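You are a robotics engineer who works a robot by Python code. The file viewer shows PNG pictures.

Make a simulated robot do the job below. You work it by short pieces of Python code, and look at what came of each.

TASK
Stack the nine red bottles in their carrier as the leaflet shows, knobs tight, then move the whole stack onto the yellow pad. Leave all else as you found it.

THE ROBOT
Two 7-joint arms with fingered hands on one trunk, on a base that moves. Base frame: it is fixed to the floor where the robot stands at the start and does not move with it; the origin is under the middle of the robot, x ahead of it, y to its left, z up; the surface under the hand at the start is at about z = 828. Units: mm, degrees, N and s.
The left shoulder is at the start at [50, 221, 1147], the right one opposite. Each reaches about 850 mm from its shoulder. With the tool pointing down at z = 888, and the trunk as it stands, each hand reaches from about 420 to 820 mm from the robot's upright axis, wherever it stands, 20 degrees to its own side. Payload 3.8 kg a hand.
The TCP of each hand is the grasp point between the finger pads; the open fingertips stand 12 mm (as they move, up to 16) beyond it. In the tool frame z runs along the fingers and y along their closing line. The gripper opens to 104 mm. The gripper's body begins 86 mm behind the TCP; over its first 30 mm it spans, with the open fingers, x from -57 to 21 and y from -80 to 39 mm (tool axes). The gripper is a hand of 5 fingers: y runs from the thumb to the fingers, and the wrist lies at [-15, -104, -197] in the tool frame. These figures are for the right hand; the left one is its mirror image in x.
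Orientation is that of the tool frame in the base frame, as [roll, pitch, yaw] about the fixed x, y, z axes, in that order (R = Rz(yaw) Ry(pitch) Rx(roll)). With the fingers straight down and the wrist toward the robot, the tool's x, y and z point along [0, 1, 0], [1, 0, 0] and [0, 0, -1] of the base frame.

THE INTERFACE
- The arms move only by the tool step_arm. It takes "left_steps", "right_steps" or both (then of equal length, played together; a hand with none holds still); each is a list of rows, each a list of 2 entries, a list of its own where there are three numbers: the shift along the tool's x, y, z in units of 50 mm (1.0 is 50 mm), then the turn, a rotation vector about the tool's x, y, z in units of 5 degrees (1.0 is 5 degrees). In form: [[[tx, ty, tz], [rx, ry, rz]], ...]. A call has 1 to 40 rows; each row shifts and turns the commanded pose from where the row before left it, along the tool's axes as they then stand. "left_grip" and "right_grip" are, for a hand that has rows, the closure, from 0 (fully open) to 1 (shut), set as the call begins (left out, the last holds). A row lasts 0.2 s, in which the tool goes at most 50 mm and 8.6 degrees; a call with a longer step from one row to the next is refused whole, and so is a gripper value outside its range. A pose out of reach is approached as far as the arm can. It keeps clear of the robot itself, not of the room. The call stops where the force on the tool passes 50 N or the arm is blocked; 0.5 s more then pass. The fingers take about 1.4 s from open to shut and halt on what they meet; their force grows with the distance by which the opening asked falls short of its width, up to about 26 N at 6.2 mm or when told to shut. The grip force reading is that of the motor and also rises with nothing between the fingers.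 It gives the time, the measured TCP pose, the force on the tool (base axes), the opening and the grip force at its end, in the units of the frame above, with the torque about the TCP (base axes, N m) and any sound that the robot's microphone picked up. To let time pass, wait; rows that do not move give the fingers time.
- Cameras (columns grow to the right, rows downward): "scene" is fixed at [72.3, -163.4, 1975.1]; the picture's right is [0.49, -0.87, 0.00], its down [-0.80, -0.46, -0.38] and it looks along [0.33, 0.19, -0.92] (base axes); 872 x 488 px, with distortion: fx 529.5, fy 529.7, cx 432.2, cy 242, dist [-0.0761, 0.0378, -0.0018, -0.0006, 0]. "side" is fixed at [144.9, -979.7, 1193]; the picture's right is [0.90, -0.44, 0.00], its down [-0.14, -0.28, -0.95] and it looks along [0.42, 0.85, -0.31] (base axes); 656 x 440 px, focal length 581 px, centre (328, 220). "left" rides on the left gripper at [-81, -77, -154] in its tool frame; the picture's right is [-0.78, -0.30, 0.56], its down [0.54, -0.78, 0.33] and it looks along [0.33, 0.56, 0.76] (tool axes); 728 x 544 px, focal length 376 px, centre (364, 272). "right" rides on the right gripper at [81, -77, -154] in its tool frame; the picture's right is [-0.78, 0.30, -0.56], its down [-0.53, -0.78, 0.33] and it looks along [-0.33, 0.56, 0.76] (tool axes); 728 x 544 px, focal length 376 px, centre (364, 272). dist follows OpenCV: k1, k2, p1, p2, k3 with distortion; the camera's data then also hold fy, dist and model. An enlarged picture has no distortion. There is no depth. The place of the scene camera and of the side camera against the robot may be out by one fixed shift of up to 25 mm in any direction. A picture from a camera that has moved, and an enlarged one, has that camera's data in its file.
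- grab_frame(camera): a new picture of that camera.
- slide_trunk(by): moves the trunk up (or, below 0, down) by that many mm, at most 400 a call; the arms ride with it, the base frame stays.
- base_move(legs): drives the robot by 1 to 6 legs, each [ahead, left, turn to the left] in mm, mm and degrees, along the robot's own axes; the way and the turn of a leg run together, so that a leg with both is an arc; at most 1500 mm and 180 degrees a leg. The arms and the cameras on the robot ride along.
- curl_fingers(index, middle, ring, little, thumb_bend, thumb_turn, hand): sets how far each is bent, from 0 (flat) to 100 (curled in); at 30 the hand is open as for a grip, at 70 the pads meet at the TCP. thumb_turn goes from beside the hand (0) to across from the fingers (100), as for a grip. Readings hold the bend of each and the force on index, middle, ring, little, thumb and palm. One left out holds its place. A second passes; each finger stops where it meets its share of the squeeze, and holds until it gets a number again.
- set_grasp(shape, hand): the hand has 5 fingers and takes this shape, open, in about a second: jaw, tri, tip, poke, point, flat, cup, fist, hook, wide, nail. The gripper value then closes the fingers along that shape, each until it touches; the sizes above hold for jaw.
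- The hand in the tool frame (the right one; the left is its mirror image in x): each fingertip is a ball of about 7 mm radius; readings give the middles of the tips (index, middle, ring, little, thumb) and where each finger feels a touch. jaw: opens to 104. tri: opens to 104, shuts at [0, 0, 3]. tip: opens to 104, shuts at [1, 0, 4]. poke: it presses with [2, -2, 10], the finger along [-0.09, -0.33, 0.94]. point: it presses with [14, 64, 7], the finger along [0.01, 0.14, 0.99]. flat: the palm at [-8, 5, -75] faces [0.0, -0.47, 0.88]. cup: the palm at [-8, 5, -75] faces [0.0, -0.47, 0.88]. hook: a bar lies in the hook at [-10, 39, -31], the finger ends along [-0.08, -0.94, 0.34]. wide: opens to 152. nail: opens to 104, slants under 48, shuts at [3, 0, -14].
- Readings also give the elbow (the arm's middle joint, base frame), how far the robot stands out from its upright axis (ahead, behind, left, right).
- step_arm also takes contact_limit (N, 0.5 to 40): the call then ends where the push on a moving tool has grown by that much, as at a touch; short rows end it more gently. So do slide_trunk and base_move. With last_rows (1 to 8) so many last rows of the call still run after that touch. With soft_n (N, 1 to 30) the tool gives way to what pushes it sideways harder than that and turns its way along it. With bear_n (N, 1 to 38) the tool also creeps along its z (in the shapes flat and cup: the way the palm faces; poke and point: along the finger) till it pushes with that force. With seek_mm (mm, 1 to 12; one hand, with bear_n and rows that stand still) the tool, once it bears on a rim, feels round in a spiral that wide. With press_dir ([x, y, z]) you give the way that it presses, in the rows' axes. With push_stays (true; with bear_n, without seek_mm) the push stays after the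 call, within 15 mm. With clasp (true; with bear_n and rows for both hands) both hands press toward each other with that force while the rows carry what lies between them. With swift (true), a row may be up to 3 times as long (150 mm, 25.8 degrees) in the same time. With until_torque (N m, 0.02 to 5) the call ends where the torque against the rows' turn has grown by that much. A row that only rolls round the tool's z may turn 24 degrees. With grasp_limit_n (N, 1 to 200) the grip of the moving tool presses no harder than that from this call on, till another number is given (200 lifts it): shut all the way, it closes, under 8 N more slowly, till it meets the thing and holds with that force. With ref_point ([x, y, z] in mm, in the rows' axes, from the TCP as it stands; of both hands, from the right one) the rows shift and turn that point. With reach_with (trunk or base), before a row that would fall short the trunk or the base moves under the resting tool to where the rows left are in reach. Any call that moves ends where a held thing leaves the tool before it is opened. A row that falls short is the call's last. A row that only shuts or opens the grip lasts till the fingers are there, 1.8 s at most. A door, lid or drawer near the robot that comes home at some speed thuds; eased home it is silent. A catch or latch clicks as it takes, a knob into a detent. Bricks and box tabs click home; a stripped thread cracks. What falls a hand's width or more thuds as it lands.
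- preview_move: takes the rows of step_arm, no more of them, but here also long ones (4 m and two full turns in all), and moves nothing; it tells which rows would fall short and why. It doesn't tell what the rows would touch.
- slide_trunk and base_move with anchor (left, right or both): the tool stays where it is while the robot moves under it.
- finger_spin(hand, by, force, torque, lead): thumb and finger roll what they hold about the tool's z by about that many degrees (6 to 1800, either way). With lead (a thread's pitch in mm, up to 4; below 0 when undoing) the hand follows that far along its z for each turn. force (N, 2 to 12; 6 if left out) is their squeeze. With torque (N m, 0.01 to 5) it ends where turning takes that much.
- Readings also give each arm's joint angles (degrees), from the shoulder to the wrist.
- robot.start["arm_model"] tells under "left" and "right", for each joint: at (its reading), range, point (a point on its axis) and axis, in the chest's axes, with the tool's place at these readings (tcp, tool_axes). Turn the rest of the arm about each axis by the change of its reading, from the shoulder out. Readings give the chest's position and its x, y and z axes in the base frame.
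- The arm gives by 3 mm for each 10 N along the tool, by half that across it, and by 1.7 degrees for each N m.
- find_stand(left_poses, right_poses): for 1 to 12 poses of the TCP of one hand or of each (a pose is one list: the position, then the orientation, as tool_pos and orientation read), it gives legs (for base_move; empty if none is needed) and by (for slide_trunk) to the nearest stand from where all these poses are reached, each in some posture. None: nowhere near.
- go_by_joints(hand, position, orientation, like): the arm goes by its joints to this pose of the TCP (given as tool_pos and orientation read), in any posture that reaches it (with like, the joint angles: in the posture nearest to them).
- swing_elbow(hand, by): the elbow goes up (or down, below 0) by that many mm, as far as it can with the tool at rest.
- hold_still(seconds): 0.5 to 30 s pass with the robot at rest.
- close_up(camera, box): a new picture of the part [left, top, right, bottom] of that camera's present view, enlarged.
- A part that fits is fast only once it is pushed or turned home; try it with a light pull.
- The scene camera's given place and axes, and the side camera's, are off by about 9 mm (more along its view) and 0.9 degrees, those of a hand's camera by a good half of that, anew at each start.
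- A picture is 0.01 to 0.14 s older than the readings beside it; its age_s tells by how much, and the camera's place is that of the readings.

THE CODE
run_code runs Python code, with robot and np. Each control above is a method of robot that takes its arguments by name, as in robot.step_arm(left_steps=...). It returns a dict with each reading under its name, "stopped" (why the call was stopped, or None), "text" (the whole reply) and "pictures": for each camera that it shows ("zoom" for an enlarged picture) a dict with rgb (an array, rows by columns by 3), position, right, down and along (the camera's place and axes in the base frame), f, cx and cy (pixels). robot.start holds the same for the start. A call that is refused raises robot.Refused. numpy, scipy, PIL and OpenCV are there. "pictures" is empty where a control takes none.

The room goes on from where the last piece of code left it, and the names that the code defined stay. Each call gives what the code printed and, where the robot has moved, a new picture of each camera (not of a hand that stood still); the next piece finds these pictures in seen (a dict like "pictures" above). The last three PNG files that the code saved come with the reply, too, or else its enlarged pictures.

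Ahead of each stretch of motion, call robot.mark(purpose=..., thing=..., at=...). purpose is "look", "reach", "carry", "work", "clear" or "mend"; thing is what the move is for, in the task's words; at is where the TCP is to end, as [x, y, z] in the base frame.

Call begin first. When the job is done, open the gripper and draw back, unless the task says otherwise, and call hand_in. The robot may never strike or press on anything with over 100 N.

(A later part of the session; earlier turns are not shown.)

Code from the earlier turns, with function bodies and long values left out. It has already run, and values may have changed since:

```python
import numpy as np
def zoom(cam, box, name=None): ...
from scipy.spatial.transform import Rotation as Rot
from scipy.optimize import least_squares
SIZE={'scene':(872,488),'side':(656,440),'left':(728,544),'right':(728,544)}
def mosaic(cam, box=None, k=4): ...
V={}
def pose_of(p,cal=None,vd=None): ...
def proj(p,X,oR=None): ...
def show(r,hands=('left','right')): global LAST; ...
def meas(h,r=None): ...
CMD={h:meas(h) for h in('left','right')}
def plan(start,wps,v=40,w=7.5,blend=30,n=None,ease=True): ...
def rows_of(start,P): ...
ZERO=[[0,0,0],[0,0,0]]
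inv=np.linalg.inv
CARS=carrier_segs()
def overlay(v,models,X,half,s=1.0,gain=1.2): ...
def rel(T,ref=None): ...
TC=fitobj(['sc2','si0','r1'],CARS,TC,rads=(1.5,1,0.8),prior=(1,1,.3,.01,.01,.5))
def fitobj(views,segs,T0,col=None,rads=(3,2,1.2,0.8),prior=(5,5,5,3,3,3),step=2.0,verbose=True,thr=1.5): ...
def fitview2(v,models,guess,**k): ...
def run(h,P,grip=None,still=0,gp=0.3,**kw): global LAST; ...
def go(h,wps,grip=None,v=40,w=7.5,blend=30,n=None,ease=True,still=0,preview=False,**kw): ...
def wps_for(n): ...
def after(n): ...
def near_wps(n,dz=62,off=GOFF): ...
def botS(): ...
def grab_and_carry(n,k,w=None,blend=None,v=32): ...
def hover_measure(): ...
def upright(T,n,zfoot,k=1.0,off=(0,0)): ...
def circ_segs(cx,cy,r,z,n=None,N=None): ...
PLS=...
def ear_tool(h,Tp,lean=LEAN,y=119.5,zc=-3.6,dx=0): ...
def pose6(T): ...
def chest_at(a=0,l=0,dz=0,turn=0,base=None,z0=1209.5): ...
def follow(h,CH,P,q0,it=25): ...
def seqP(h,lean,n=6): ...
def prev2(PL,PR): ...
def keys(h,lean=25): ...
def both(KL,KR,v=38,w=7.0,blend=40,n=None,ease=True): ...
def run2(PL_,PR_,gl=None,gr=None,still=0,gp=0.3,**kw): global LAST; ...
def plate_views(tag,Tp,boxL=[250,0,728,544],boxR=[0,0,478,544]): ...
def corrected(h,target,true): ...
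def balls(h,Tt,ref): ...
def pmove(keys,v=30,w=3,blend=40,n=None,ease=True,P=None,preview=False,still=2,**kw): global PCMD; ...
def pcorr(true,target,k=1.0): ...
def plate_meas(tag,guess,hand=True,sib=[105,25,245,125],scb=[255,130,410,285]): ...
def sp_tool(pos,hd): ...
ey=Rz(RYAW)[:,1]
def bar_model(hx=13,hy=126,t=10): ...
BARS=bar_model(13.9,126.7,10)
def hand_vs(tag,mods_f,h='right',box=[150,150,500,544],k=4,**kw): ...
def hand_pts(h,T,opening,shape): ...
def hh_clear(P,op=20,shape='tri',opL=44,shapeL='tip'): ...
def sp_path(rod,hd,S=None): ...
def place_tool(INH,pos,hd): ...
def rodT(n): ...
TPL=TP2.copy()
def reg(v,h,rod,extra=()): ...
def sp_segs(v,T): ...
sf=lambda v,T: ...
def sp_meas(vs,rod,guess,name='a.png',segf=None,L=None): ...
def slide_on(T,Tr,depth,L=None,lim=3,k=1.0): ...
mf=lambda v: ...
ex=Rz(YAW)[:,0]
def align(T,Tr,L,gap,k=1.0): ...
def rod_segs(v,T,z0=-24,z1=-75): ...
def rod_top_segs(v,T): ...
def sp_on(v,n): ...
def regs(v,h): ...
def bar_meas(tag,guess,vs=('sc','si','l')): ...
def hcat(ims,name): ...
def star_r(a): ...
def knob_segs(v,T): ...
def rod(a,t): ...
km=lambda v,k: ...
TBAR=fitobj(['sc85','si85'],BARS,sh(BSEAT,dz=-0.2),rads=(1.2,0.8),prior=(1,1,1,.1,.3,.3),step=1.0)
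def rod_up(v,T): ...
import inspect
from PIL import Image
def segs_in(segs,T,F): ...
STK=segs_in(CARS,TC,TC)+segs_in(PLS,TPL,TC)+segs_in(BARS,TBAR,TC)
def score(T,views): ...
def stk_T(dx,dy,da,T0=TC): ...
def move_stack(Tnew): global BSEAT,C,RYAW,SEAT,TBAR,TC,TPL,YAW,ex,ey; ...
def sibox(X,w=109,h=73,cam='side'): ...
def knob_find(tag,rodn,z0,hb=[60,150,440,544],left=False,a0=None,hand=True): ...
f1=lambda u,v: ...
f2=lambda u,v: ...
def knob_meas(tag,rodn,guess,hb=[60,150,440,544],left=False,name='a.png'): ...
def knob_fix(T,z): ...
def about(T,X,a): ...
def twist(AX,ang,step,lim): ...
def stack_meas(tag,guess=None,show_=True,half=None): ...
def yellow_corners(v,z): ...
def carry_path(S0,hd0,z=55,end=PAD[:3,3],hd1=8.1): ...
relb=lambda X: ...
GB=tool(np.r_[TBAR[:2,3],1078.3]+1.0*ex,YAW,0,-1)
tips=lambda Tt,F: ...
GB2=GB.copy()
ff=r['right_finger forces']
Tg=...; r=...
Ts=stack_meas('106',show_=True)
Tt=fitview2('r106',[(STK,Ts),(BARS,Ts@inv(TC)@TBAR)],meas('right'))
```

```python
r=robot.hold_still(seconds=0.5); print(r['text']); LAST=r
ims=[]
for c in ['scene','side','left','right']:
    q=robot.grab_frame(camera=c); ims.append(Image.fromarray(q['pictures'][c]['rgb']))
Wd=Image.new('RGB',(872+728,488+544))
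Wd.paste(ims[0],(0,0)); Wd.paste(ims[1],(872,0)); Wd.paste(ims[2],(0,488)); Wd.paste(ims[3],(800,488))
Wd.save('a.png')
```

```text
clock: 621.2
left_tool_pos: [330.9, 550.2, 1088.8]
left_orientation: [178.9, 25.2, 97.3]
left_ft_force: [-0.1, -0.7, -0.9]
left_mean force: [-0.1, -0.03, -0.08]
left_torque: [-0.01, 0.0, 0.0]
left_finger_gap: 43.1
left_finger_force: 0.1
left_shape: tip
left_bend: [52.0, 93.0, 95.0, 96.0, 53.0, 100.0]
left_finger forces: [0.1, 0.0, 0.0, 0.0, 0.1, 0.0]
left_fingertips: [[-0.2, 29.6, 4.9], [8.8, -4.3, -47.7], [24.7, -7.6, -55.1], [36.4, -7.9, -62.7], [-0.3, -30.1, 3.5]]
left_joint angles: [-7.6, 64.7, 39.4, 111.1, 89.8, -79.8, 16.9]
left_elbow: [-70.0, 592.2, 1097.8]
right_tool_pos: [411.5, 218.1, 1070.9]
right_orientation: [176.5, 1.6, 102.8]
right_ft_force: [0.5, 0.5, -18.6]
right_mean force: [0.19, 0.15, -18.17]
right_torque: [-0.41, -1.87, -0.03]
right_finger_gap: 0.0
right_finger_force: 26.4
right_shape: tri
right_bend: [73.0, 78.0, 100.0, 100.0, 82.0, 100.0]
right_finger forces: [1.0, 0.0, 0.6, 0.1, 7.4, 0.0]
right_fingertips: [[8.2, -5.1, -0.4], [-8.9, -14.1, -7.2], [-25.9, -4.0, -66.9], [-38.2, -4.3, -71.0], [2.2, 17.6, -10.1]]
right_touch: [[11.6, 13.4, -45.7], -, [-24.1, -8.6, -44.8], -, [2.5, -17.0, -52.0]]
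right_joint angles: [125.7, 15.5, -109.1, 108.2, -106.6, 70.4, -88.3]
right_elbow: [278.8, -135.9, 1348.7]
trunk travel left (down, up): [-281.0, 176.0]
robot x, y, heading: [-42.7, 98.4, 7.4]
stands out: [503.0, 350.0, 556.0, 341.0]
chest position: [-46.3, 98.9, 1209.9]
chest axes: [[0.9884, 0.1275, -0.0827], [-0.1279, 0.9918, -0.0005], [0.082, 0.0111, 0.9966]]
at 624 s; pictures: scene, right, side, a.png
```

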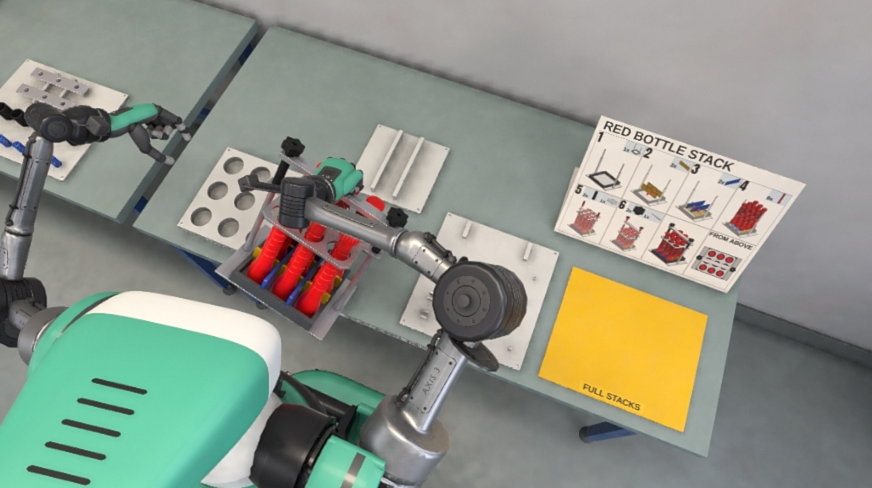

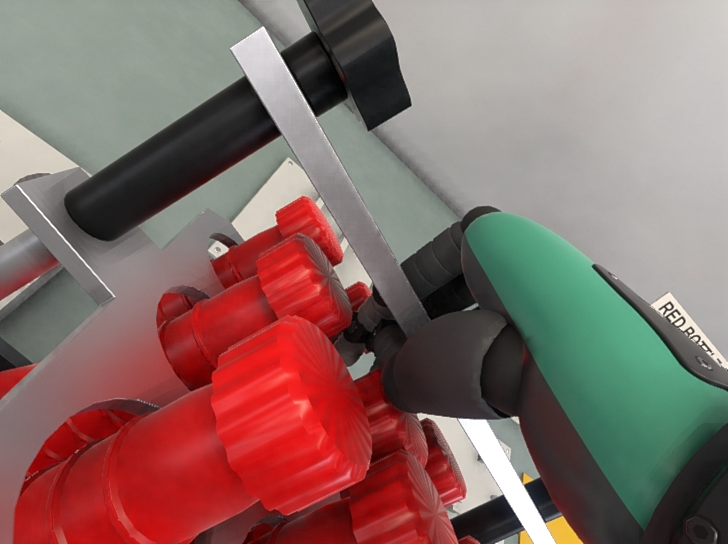

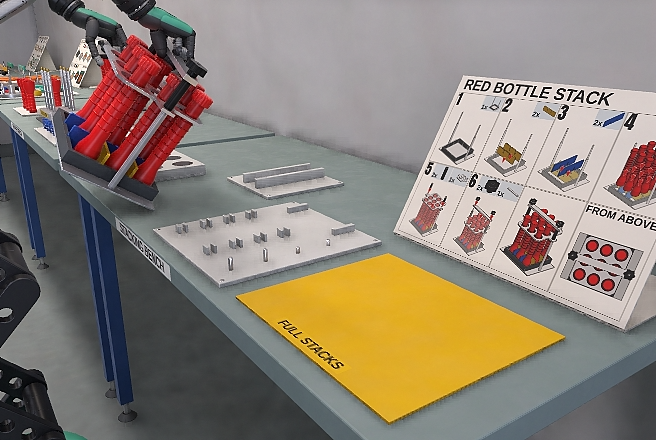

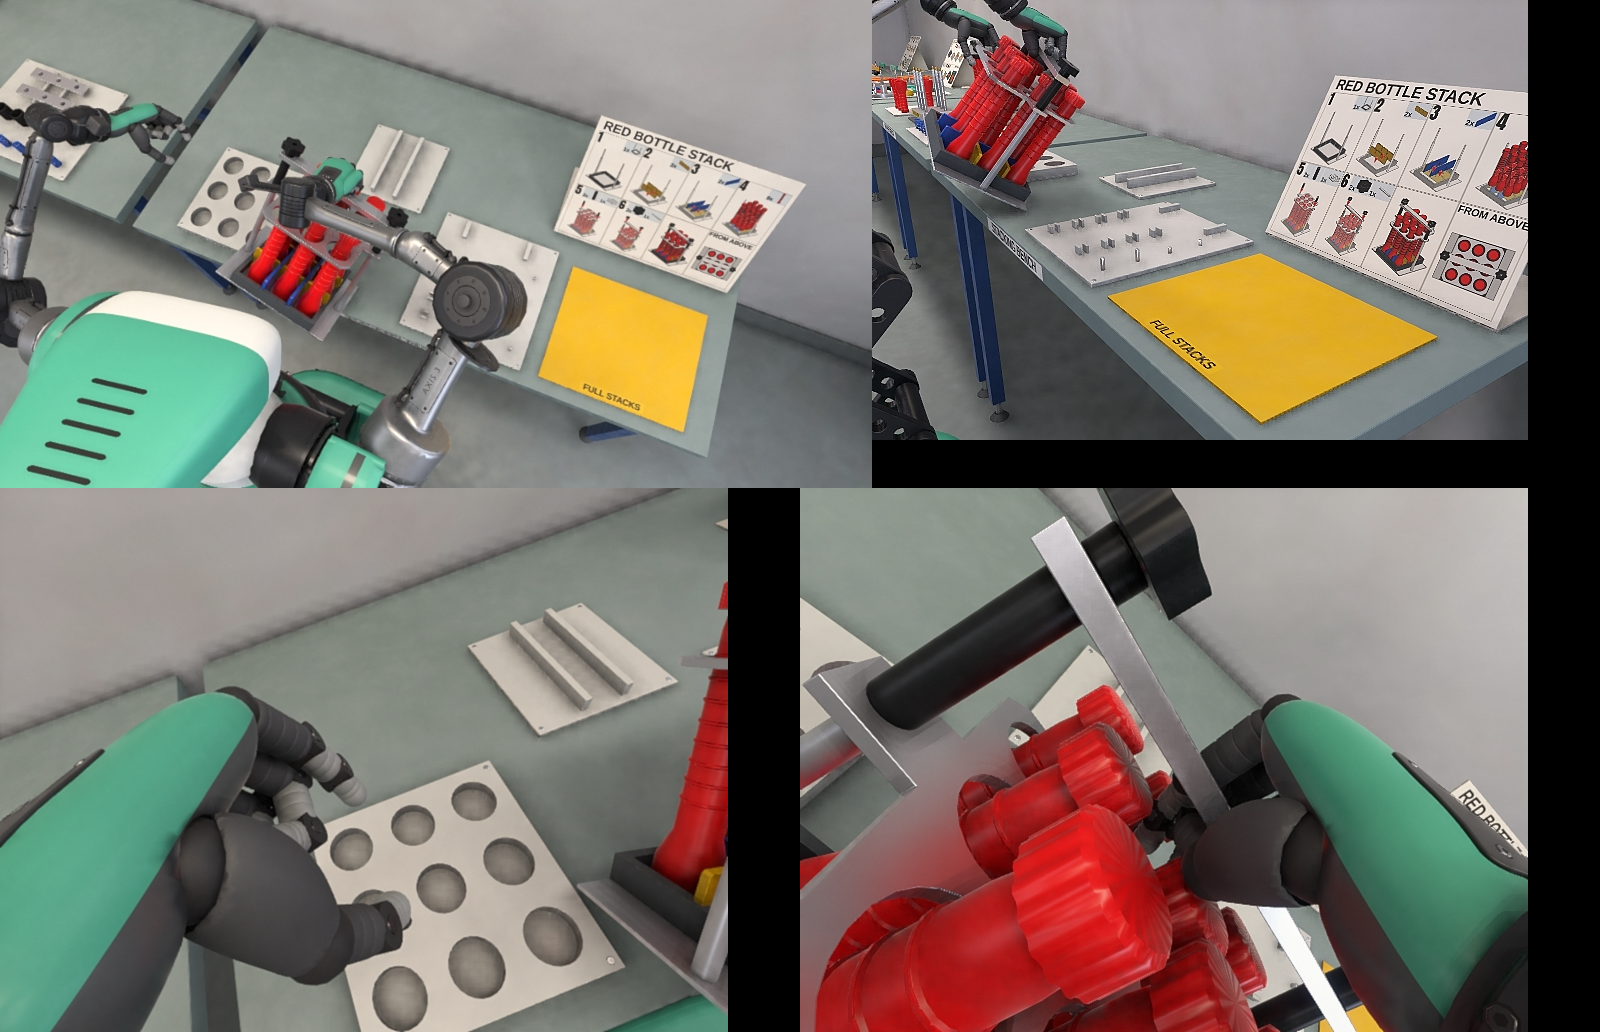

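```python
def one(cam,box=None):
    t=zoom(cam,box) if box else robot.grab_frame(camera=cam)['pictures'][cam]
    return dict(rgb=t['rgb'],position=np.array(t['position'],float),right=np.array(t['right'],float),down=np.array(t['down'],float),along=np.array(t['along'],float),f=float(t['f']),cx=float(t['cx']),cy=float(t['cy']),cam=cam)
V['si107']=one('side',[0,10,310,218]); V['sc107']=one('scene',[130,125,520,343]); V['r107']=one('right')
Image.fromarray(V['si107']['rgb']).resize((1312,880),Image.LANCZOS).save('a.png'); Image.fromarray(V['sc107']['rgb']).resize((1744,976),Image.LANCZOS).save('b.png'); Image.fromarray(V['r107']['rgb']).save('c.png')
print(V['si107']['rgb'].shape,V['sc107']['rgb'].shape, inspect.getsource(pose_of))
```

```text
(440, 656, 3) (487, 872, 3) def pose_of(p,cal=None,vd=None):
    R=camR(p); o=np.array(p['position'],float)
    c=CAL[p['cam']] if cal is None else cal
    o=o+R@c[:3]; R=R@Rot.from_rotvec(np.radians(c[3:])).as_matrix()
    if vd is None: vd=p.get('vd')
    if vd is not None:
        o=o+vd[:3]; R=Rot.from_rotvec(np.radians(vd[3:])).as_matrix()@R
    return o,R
at 628 s; pictures: a.png, b.png, c.png
```

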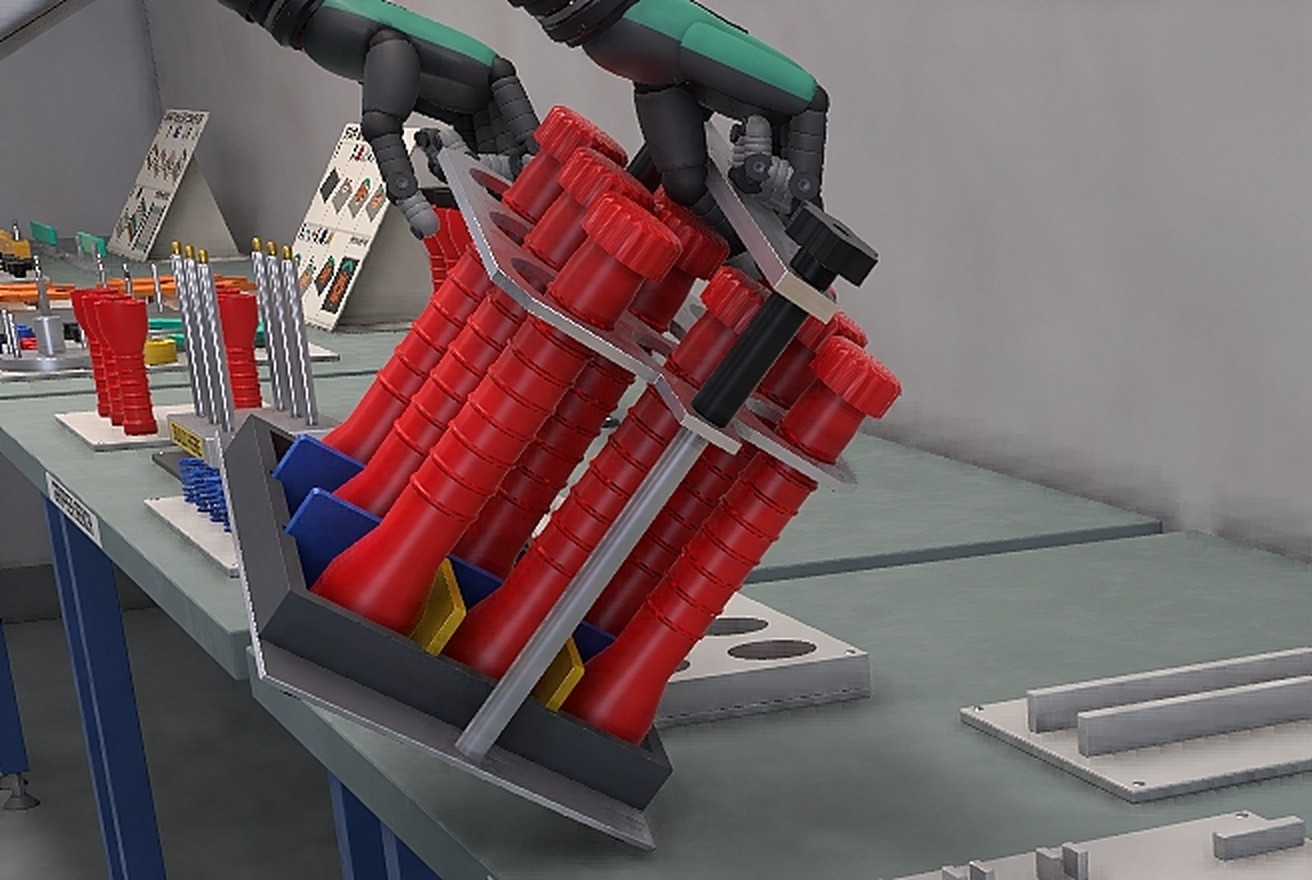

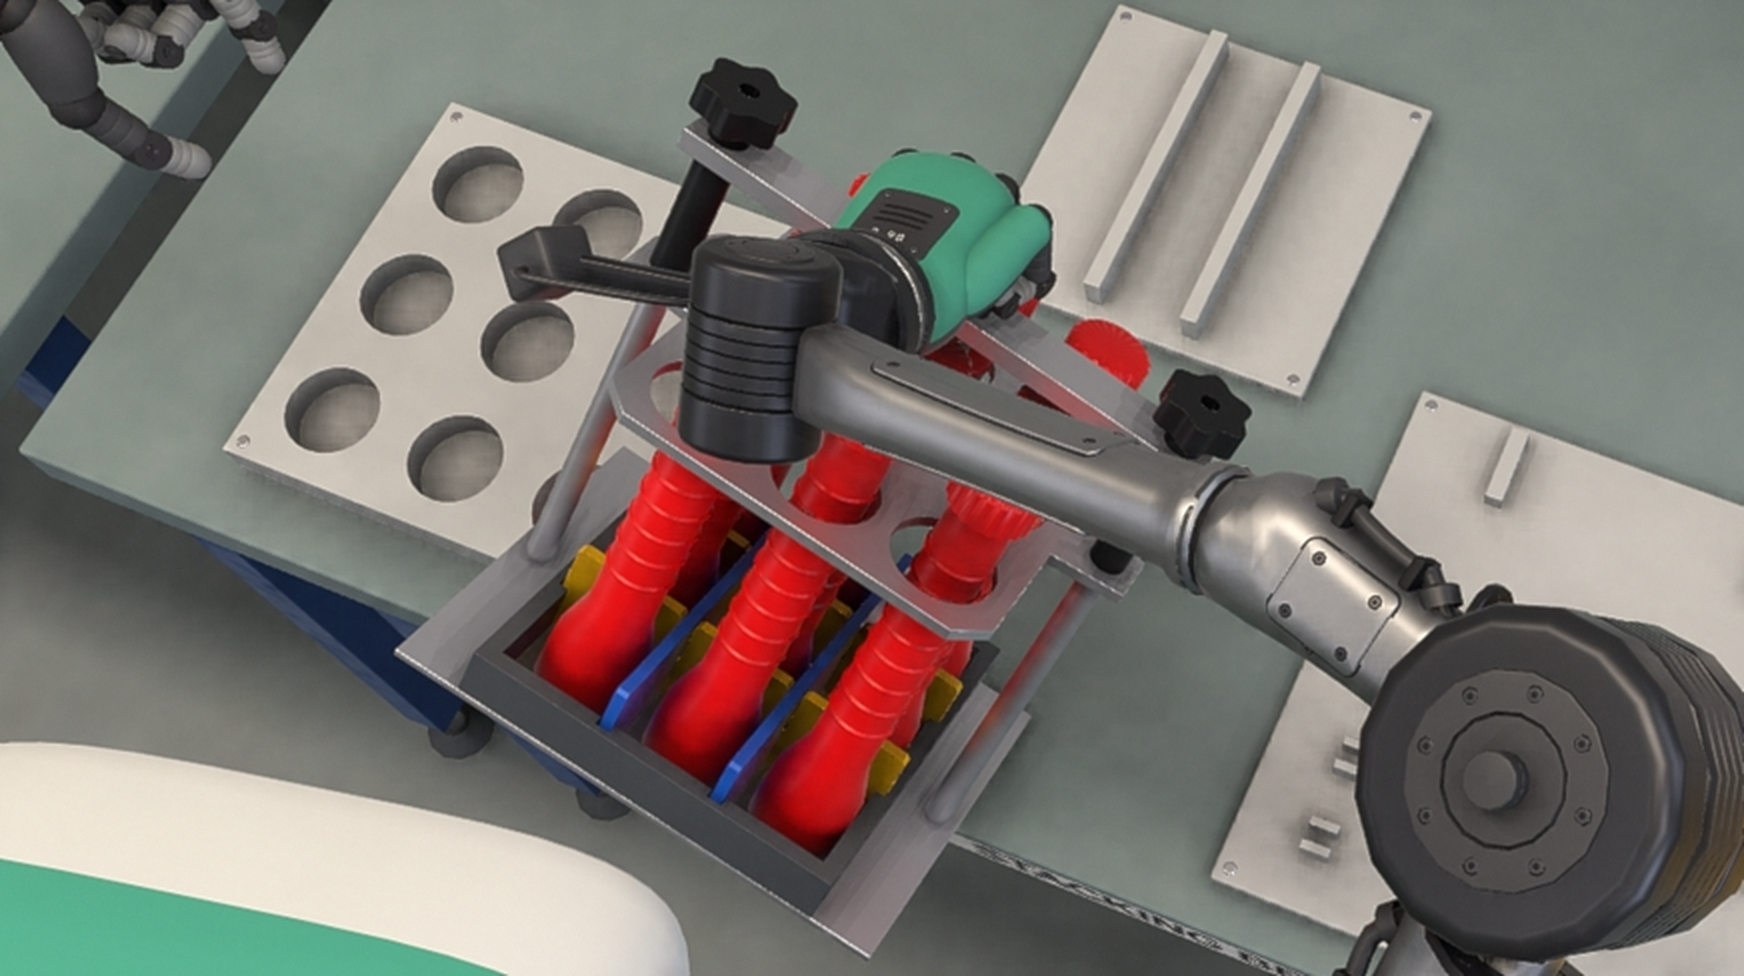

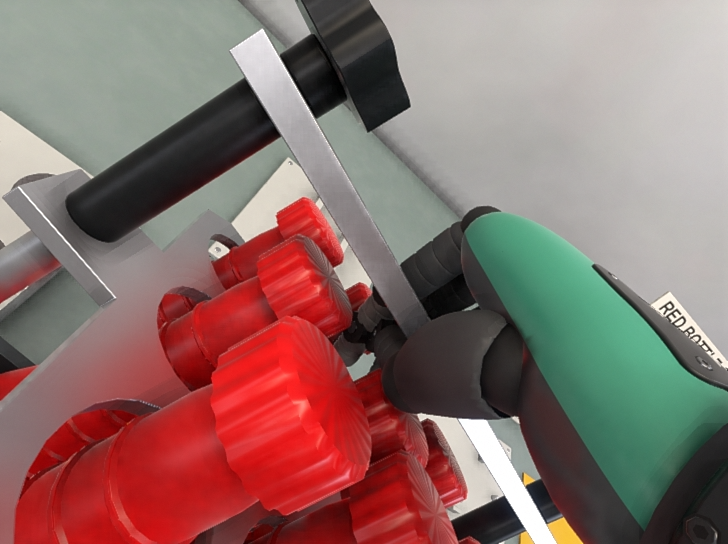

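```python
obs=[('sc107',(750,91),lambda a,b:(0,113,261.5)),('sc107',(1211,404),lambda a,b:(0,-113,261.5)),('sc107',(398,654),lambda a,b:(-a,b,-26)),('sc107',(869,957),lambda a,b:(-a,-b,-27)),('sc107',(1030,713),lambda a,b:(a,-b,-26)),('sc107',(541,552),lambda a,b:(0,113,-26)),('sc107',(938,815),lambda a,b:(0,-113,-26)),
('si107',(263,675),lambda a,b:(-a,-b,-26)),('si107',(654,847),lambda a,b:(a,-b,-26)),('si107',(838,230),lambda a,b:(0,-113,261.5)),('si107',(472,749),lambda a,b:(0,-113,-26))]
def Tp(x):
    T=np.eye(4); T[:3,:3]=Rot.from_rotvec(np.radians(x[3:6])).as_matrix()@TC[:3,:3]; T[:3,3]=x[:3]; return T
s=least_squares(lambda x:np.concatenate([np.array(proj(V[v],(Tp(x)@[*f(x[6],x[7]),1])[:3]))-(np.array(u)/2-0.25) for v,u,f in obs]),[290,240,920,-15,35,0,96,130])
print(s.x,np.abs(s.fun).max()); BA,BB=s.x[6:8]
TS=fitobj(['sc107','si107'],STK,Tp(s.x),rads=(3,2,1.2),prior=(5,5,5,2,2,2))
print(TS, rel(TS,TC)); print('tilt',np.degrees(np.arccos(TS[2,2])))
CORN=np.array([[sx*BA,sy*BB,-33.3,1] for sx in(1,-1) for sy in(1,-1)]); print((CORN@TS.T)[:,:3])
MT=meas('right'); INS=inv(MT)@TS; BARC=inv(TC)@TBAR
print('bar centre in tool',(INS@BARC@[0,0,-5,1])[:3],'axes',(INS@BARC)[:3,:3])
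print('tool in bar frame',inv(TS@BARC)@MT)
ft=np.array(LAST['right_fingertips']); print('tips in bar frame',(np.c_[ft,np.ones(5)]@(inv(TS@BARC)@MT).T)[:,:3])
tt=np.array([t for t in LAST['right_touch'] if t is not None]); print('touch in bar frame',(np.c_[tt,np.ones(len(tt))]@(inv(TS@BARC)@MT).T)[:,:3])
hcat([overlay('sc107',[(STK,TS)],TS[:3,3]+TS[:3,2]*110,(240,240),s=1.8),overlay('si107',[(STK,TS)],TS[:3,3]+TS[:3,2]*110,(220,220),s=2),overlay('r107',[(STK,TS)],MT[:3,3],(300,270),s=1.6)],'a.png')
```

```text
[270.36 257.69 933.61  12.19  36.88  -7.38  95.49 123.41] 1.9963307733048055
  fit ['sc107 n=1920 med=0.61', 'si107 n=2053 med=0.41'] d [ 0.49  0.97 -0.73 -0.21  0.21 -0.16]
[[  0.81   0.01   0.58 270.85]
 [  0.16   0.96  -0.24 258.66]
 [ -0.56   0.28   0.78 932.88]
 [  0.     0.     0.     1.  ]] [-124.84   70.4    79.71   20.07   34.07   -1.77]
tilt 38.866553716067855
[[329.98 400.12 888.71]
 [328.33 163.54 818.4 ]
 [174.63 369.47 995.5 ]
 [172.98 132.89 925.19]]
bar centre in tool [-13.32  -6.35 -42.43] axes [[-0.01  0.93 -0.38]
 [ 0.8   0.24  0.56]
 [ 0.6  -0.3  -0.74]]
tool in bar frame [[ -0.01   0.8    0.6   30.6 ]
 [  0.93   0.24  -0.3    1.22]
 [ -0.38   0.56  -0.74 -37.87]
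 [  0.     0.     0.     1.  ]]
tips in bar frame [[ 26.22   7.73 -43.52]
 [ 15.1   -8.2  -37.02]
 [-12.81  -3.82  19.16]
 [-15.42 -14.06  26.69]
 [ 38.48  10.42 -21.44]]
touch in bar frame [[ 13.52  28.69  -1.04]
 [ -3.12  -9.8   -0.41]
 [-14.41  14.96  -9.86]]
at 628 s; pictures: a.png
```

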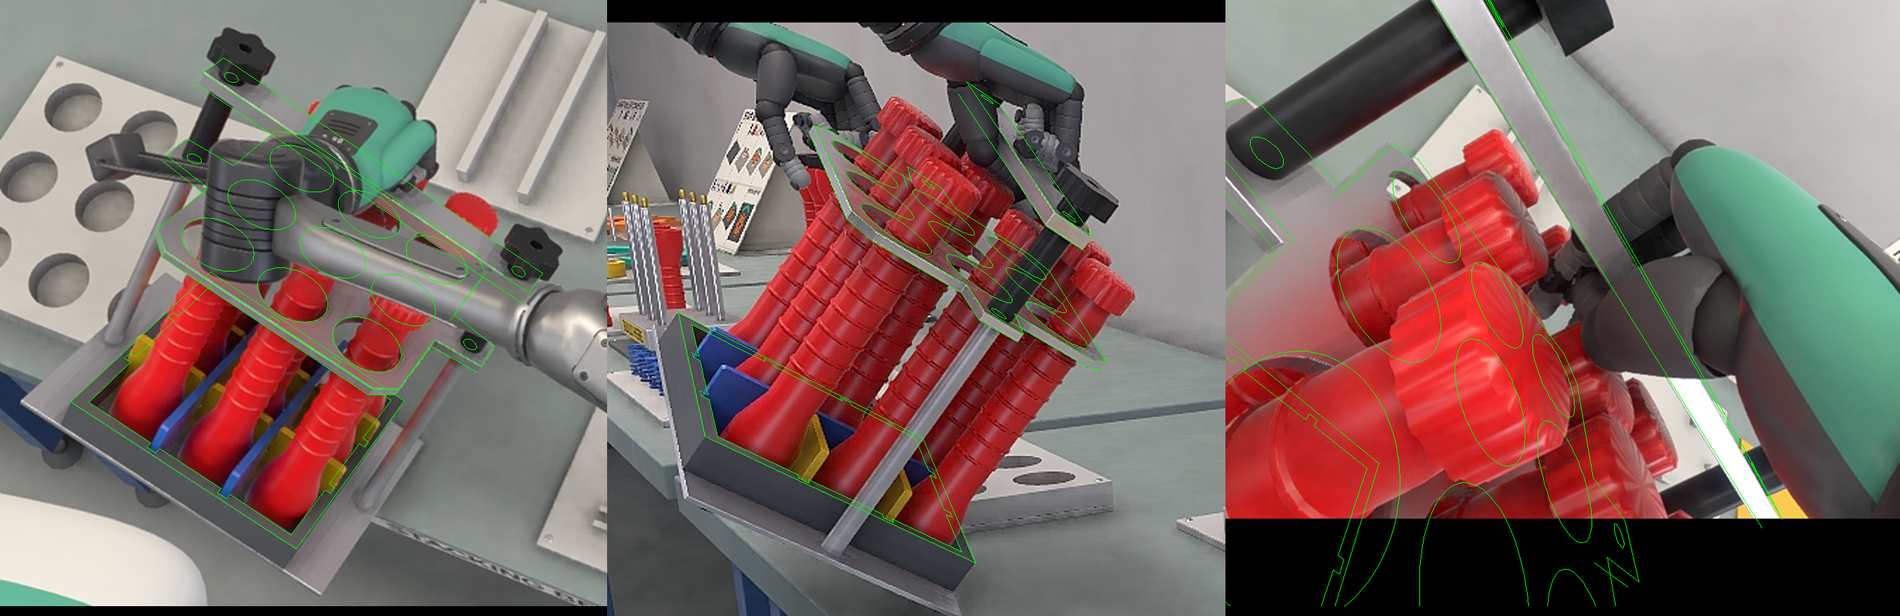

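```python
def stack_pose(tag,guess,name='a.png'):
    c=guess[:3,3]+guess[:3,2]*120
    def bx(cam,w,h):
        p=V['si107' if cam=='side' else 'sc107']; f0={'scene':529.5,'side':581.1}[cam]; c0={'scene':(432.2,242),'side':(328,220)}[cam]
        v=c-p['position']; u=np.array([v@p['right'],v@p['down']])/(v@p['along'])*f0+c0; Wc,Hc=SIZE[cam]
        x0=float(np.clip(u[0]-w/2,0,Wc-w)); y0=float(np.clip(u[1]-h/2,0,Hc-h)); return [x0,y0,x0+w,y0+h]
    k=np.linalg.norm(V['si107']['position']-[408,218,970])/np.linalg.norm(V['si107']['position']-c)
    hs=min(440,220*k); V['si'+tag]=one('side',bx('side',hs*656/440,hs)); V['sc'+tag]=one('scene',bx('scene',390,218)); V['r'+tag]=one('right')
    return stack_fit(tag,guess,name)
def stack_fit(tag,guess,name='a.png'):
    vs=['sc'+tag,'si'+tag]
    T=fitobj(vs,STK,guess,rads=(12,8,5,3,2,1.2),prior=(15,15,15,8,8,8))
    stack_show(tag,T,name); return T
def stack_show(tag,T,name='a.png'):
    MT=meas('right'); B=T@BARC
    print('stack',T[:3,3],'up',T[:3,2],'tilt %.1f'%np.degrees(np.arccos(T[2,2])),'yaw %.1f'%np.degrees(np.arctan2(T[1,0],T[0,0])),'corners z',(CORN@T.T)[:,2])
    print('bar centre',B[:3,3],'in tool',(inv(MT)@B@[0,0,-5,1])[:3],'tool z in bar',(inv(B)@MT)[:3,2])
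    print('tips in bar',(np.c_[np.array(LAST['right_fingertips'])[[0,1,4]],np.ones(3)]@(inv(B)@MT).T)[:,:3].tolist().__repr__() if False else (np.c_[np.array(LAST['right_fingertips'])[[0,1,4]],np.ones(3)]@(inv(B)@MT).T)[:,:3])
    c=T[:3,3]+T[:3,2]*120
    hcat([overlay('sc'+tag,[(STK,T)],c,(240,240),s=1.5),overlay('si'+tag,[(STK,T)],c,(220,220),s=1.65),Image.fromarray(V['r'+tag]['rgb'])],name)
def brief(r):
    global LAST; LAST=r
    print('t',r['clock'],r['stopped'],r['right_tool_pos'],r['right_orientation'],'F',r.get('right_mean force',r['right_ft_force']),'M',r['right_torque'],'bend',r['right_bend'],'ff',r['right_finger forces'],'gf',r['right_finger_force'],'q',np.round(r['right_joint angles']))
    print('  tips',r['right_fingertips'],'touch',r.get('right_touch'))
    known=('clock','left_','right_','trunk travel','robot x','stands out','chest ','right joints','left joints')
    e=[l for l in r['text'].split('\n') if not l.startswith(known)]
    if e: print('  ',e)
def disp(rv,X,t):
    D_=np.eye(4); D_[:3,:3]=Rot.from_rotvec(np.radians(rv)).as_matrix(); D_[:3,3]=np.array(X)-D_[:3,:3]@np.array(X)+np.array(t); return D_
def upaxis(T): a=np.cross(T[:3,2],[0,0,1]); return a/np.linalg.norm(a)
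def hold_move(Ds,v=12,w=2.5,blend=8,still=2,**kw):
    S0=CMD['right'].copy(); P=plan(S0,[D_@S0 for D_ in Ds],v=v,w=w,blend=blend); rows=rows_of(S0,P)
    pv=robot.preview_move(right_steps=rows)['text'].split('\n')[0]
    if not pv.startswith('every'): print(pv); return None
    r=robot.step_arm(right_steps=rows+[ZERO]*still,**kw); brief(r)
    CMD['right']=P[-1].copy() if not r['stopped'] else meas('right')
    return r
BC=(TS@BARC)[:3,3]; ax=upaxis(TS)
D1=disp([0,0,0],BC,[2,0,22]); D2=disp(ax*12,BC,[8,0,42])
print('corners',(CORN@(D2@TS).T)[:,:3])
robot.mark(purpose='mend',thing='the whole stack',at=(D2@meas('right'))[:3,3].round(1).tolist())
r=hold_move([D1,D2],still=0)
if r is not None and not r['stopped']:
    b=r['right_bend']
    r=robot.curl_fingers(index=b[0],middle=b[1],thumb_bend=b[4],hand='right'); brief(r)
    TS=stack_pose('108',D2@TS)
```

```text
corners [[384.97 381.1  905.23]
 [395.1  139.75 854.59]
 [211.73 357.69 982.13]
 [221.86 116.34 931.49]]
t 630.5 None [428.3, 216.6, 1112.5] [166.8, 8.5, 101.9] F [-0.2, 0.3, -16.6] M [-0.9, -1.42, -0.24] bend [74.0, 78.0, 100.0, 100.0, 82.0, 100.0] ff [0.1, 0.0, 0.1, 0.0, 0.0, 0.0] gf 25.9 q [ 131.   12. -110.  108. -111.   76.  -88.]
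  tips [[6.4, -5.7, -0.3], [-9.6, -14.1, -6.9], [-26.0, -4.2, -65.9], [-38.2, -4.3, -71.0], [1.0, 17.0, -10.3]] touch None
t 632.0 None [427.1, 216.6, 1113.2] [167.7, 7.5, 102.0] F [-0.22, -0.1, -18.69] M [0.22, -1.26, -0.1] bend [74.0, 79.0, 100.0, 100.0, 79.0, 100.0] ff [0.0, 0.0, 0.0, 0.0, 0.0, 0.0] gf 0.0 q [ 131.   13. -109.  108. -110.   75.  -89.]
  tips [[7.9, -0.6, -1.9], [-10.3, -9.4, -12.5], [-24.7, -4.8, -66.7], [-38.0, -4.3, -70.8], [3.0, 13.2, -7.5]] touch None
  fit ['sc108 n=1631 med=0.72', 'si108 n=1829 med=0.97'] d [ 0.71 -1.41 -1.91 -1.43  0.03 -1.04]
stack [318.07 241.66 946.15] up [ 0.42 -0.15  0.9 ] tilt 26.4 yaw 6.0 corners z [899.85 855.27 977.37 932.79]
bar centre [ 416.51  205.2  1158.12] in tool [-12.97  -5.93 -41.28] tool z in bar [ 0.59 -0.26 -0.76]
tips in bar [[ 26.81  10.58 -39.41]
 [ 14.21  -5.81 -29.73]
 [ 34.77  10.79 -25.9 ]]
at 634 s; pictures: scene, right, side, a.png
```

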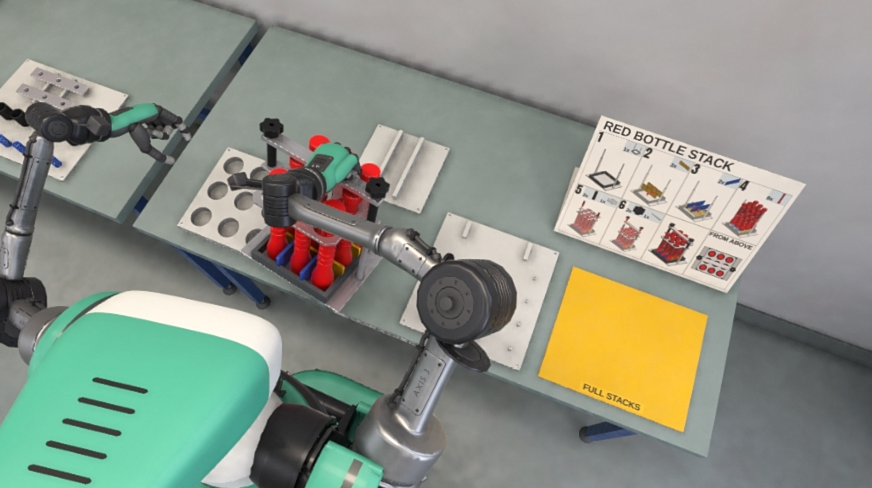

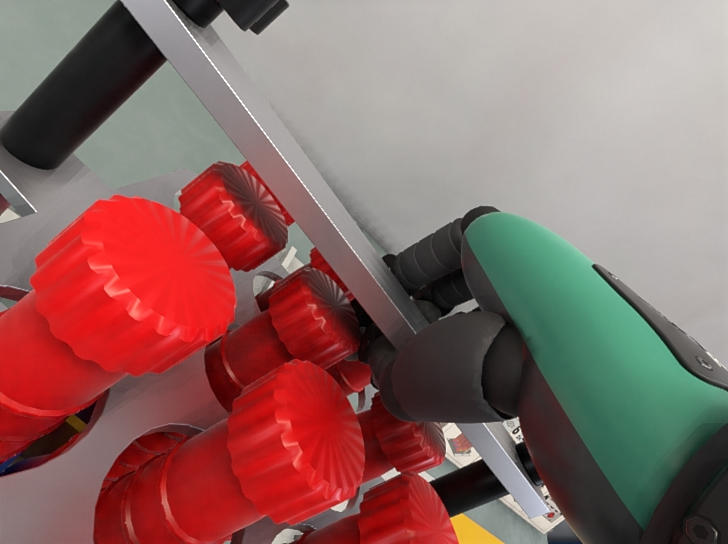

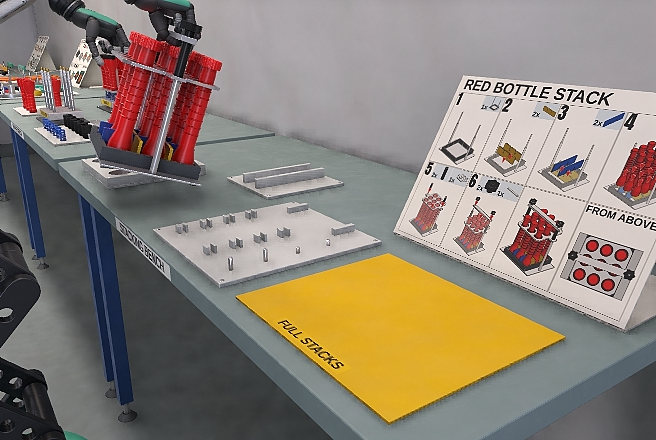

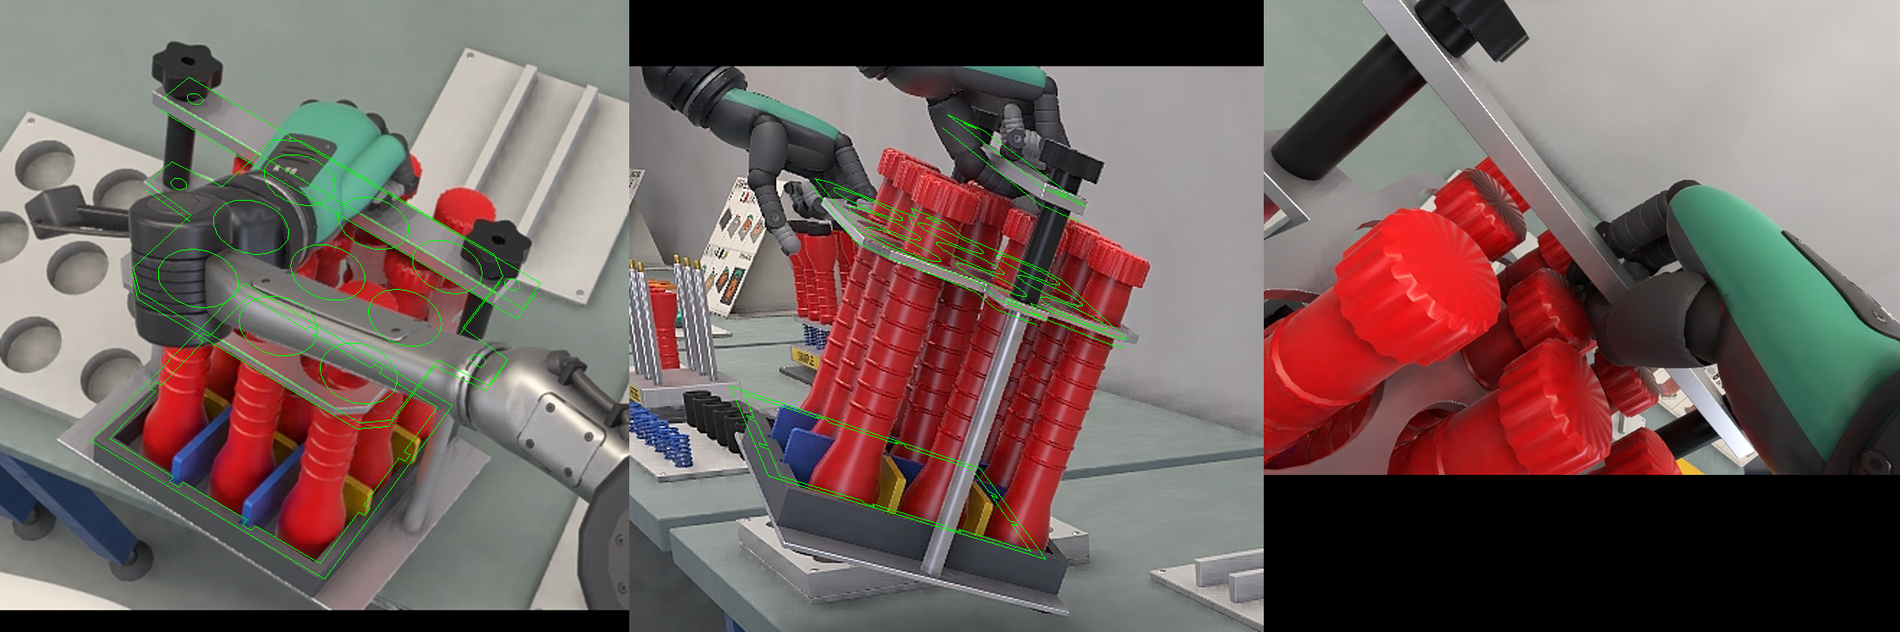

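```python
r=robot.hold_still(seconds=1.5); brief(r)
TS=stack_pose('109',TS)
```

```text
t 638.4 None [429.0, 215.3, 1113.6] [166.9, 10.1, 101.8] F [0.0, -0.14, -19.07] M [-1.65, -1.89, -0.14] bend [74.0, 79.0, 100.0, 100.0, 78.0, 100.0] ff [0.0, 0.1, 0.0, 0.2, 0.9, 0.0] gf 0.9 q [ 131.   12. -110.  108. -110.   76.  -90.]
  tips [[8.0, -1.8, -2.0], [-8.5, -10.0, -12.2], [-24.7, -4.8, -66.7], [-38.0, -4.3, -70.8], [1.2, 12.1, -6.8]] touch [None, None, None, None, [1.1, -14.7, -45.4]]
  fit ['sc109 n=1287 med=0.90', 'si109 n=1686 med=0.87'] d [-2.79 -3.36  1.54 -0.75  0.3   0.48]
stack [315.29 238.29 947.69] up [ 0.42 -0.14  0.9 ] tilt 26.4 yaw 6.2 corners z [899.24 857.82 977.92 936.5 ]
bar centre [ 415.13  205.45 1159.59] in tool [-12.88  -8.   -42.78] tool z in bar [ 0.61 -0.29 -0.74]
tips in bar [[ 29.5    9.11 -39.42]
 [ 17.05  -5.23 -30.31]
 [ 37.67   7.55 -25.51]]
at 640 s; pictures: scene, side, a.png
```

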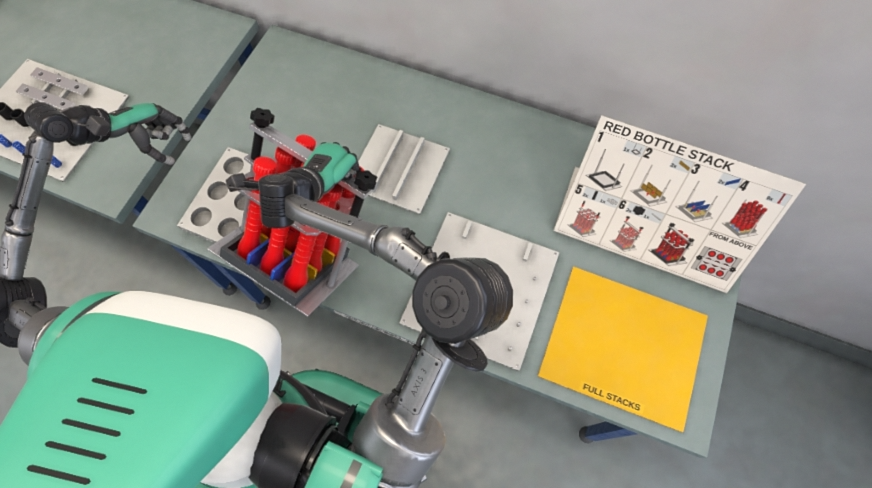

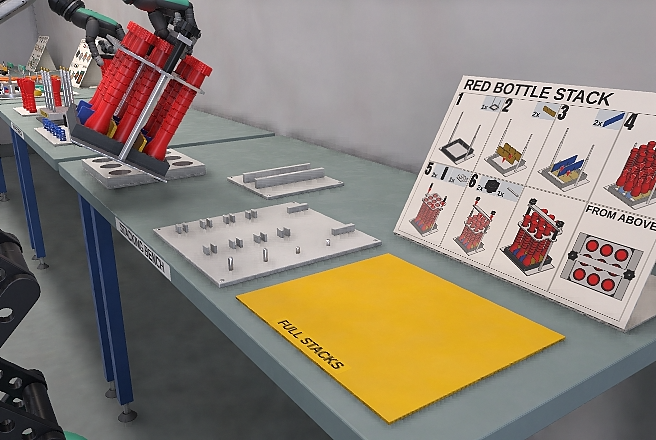

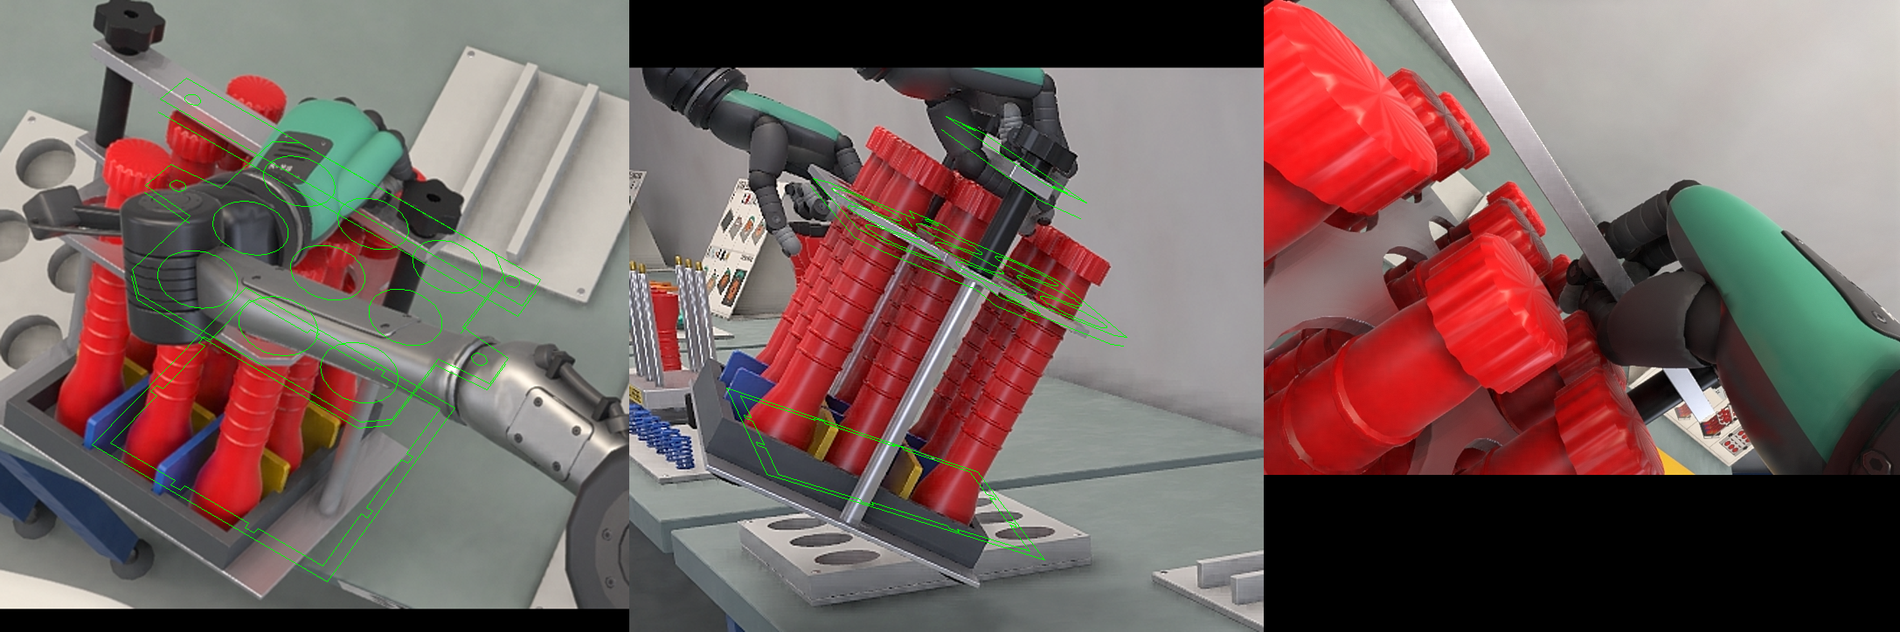

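```python
V['si110']=dict(rgb=seen['side']['rgb'],position=np.array(seen['side']['position'],float),right=np.array(seen['side']['right'],float),down=np.array(seen['side']['down'],float),along=np.array(seen['side']['along'],float),f=float(seen['side']['f']),cx=float(seen['side']['cx']),cy=float(seen['side']['cy']),cam='side')
def up2(v,k=2): 
    im=Image.fromarray(V[v]['rgb']); return im.resize((im.width*k,im.height*k),Image.LANCZOS)
up2('sc109').save('a.png'); up2('si109').save('b.png'); up2('si110',4).crop((0,0,1200,900)).save('c.png')
```

```text
at 640 s; pictures: a.png, b.png, c.png
```

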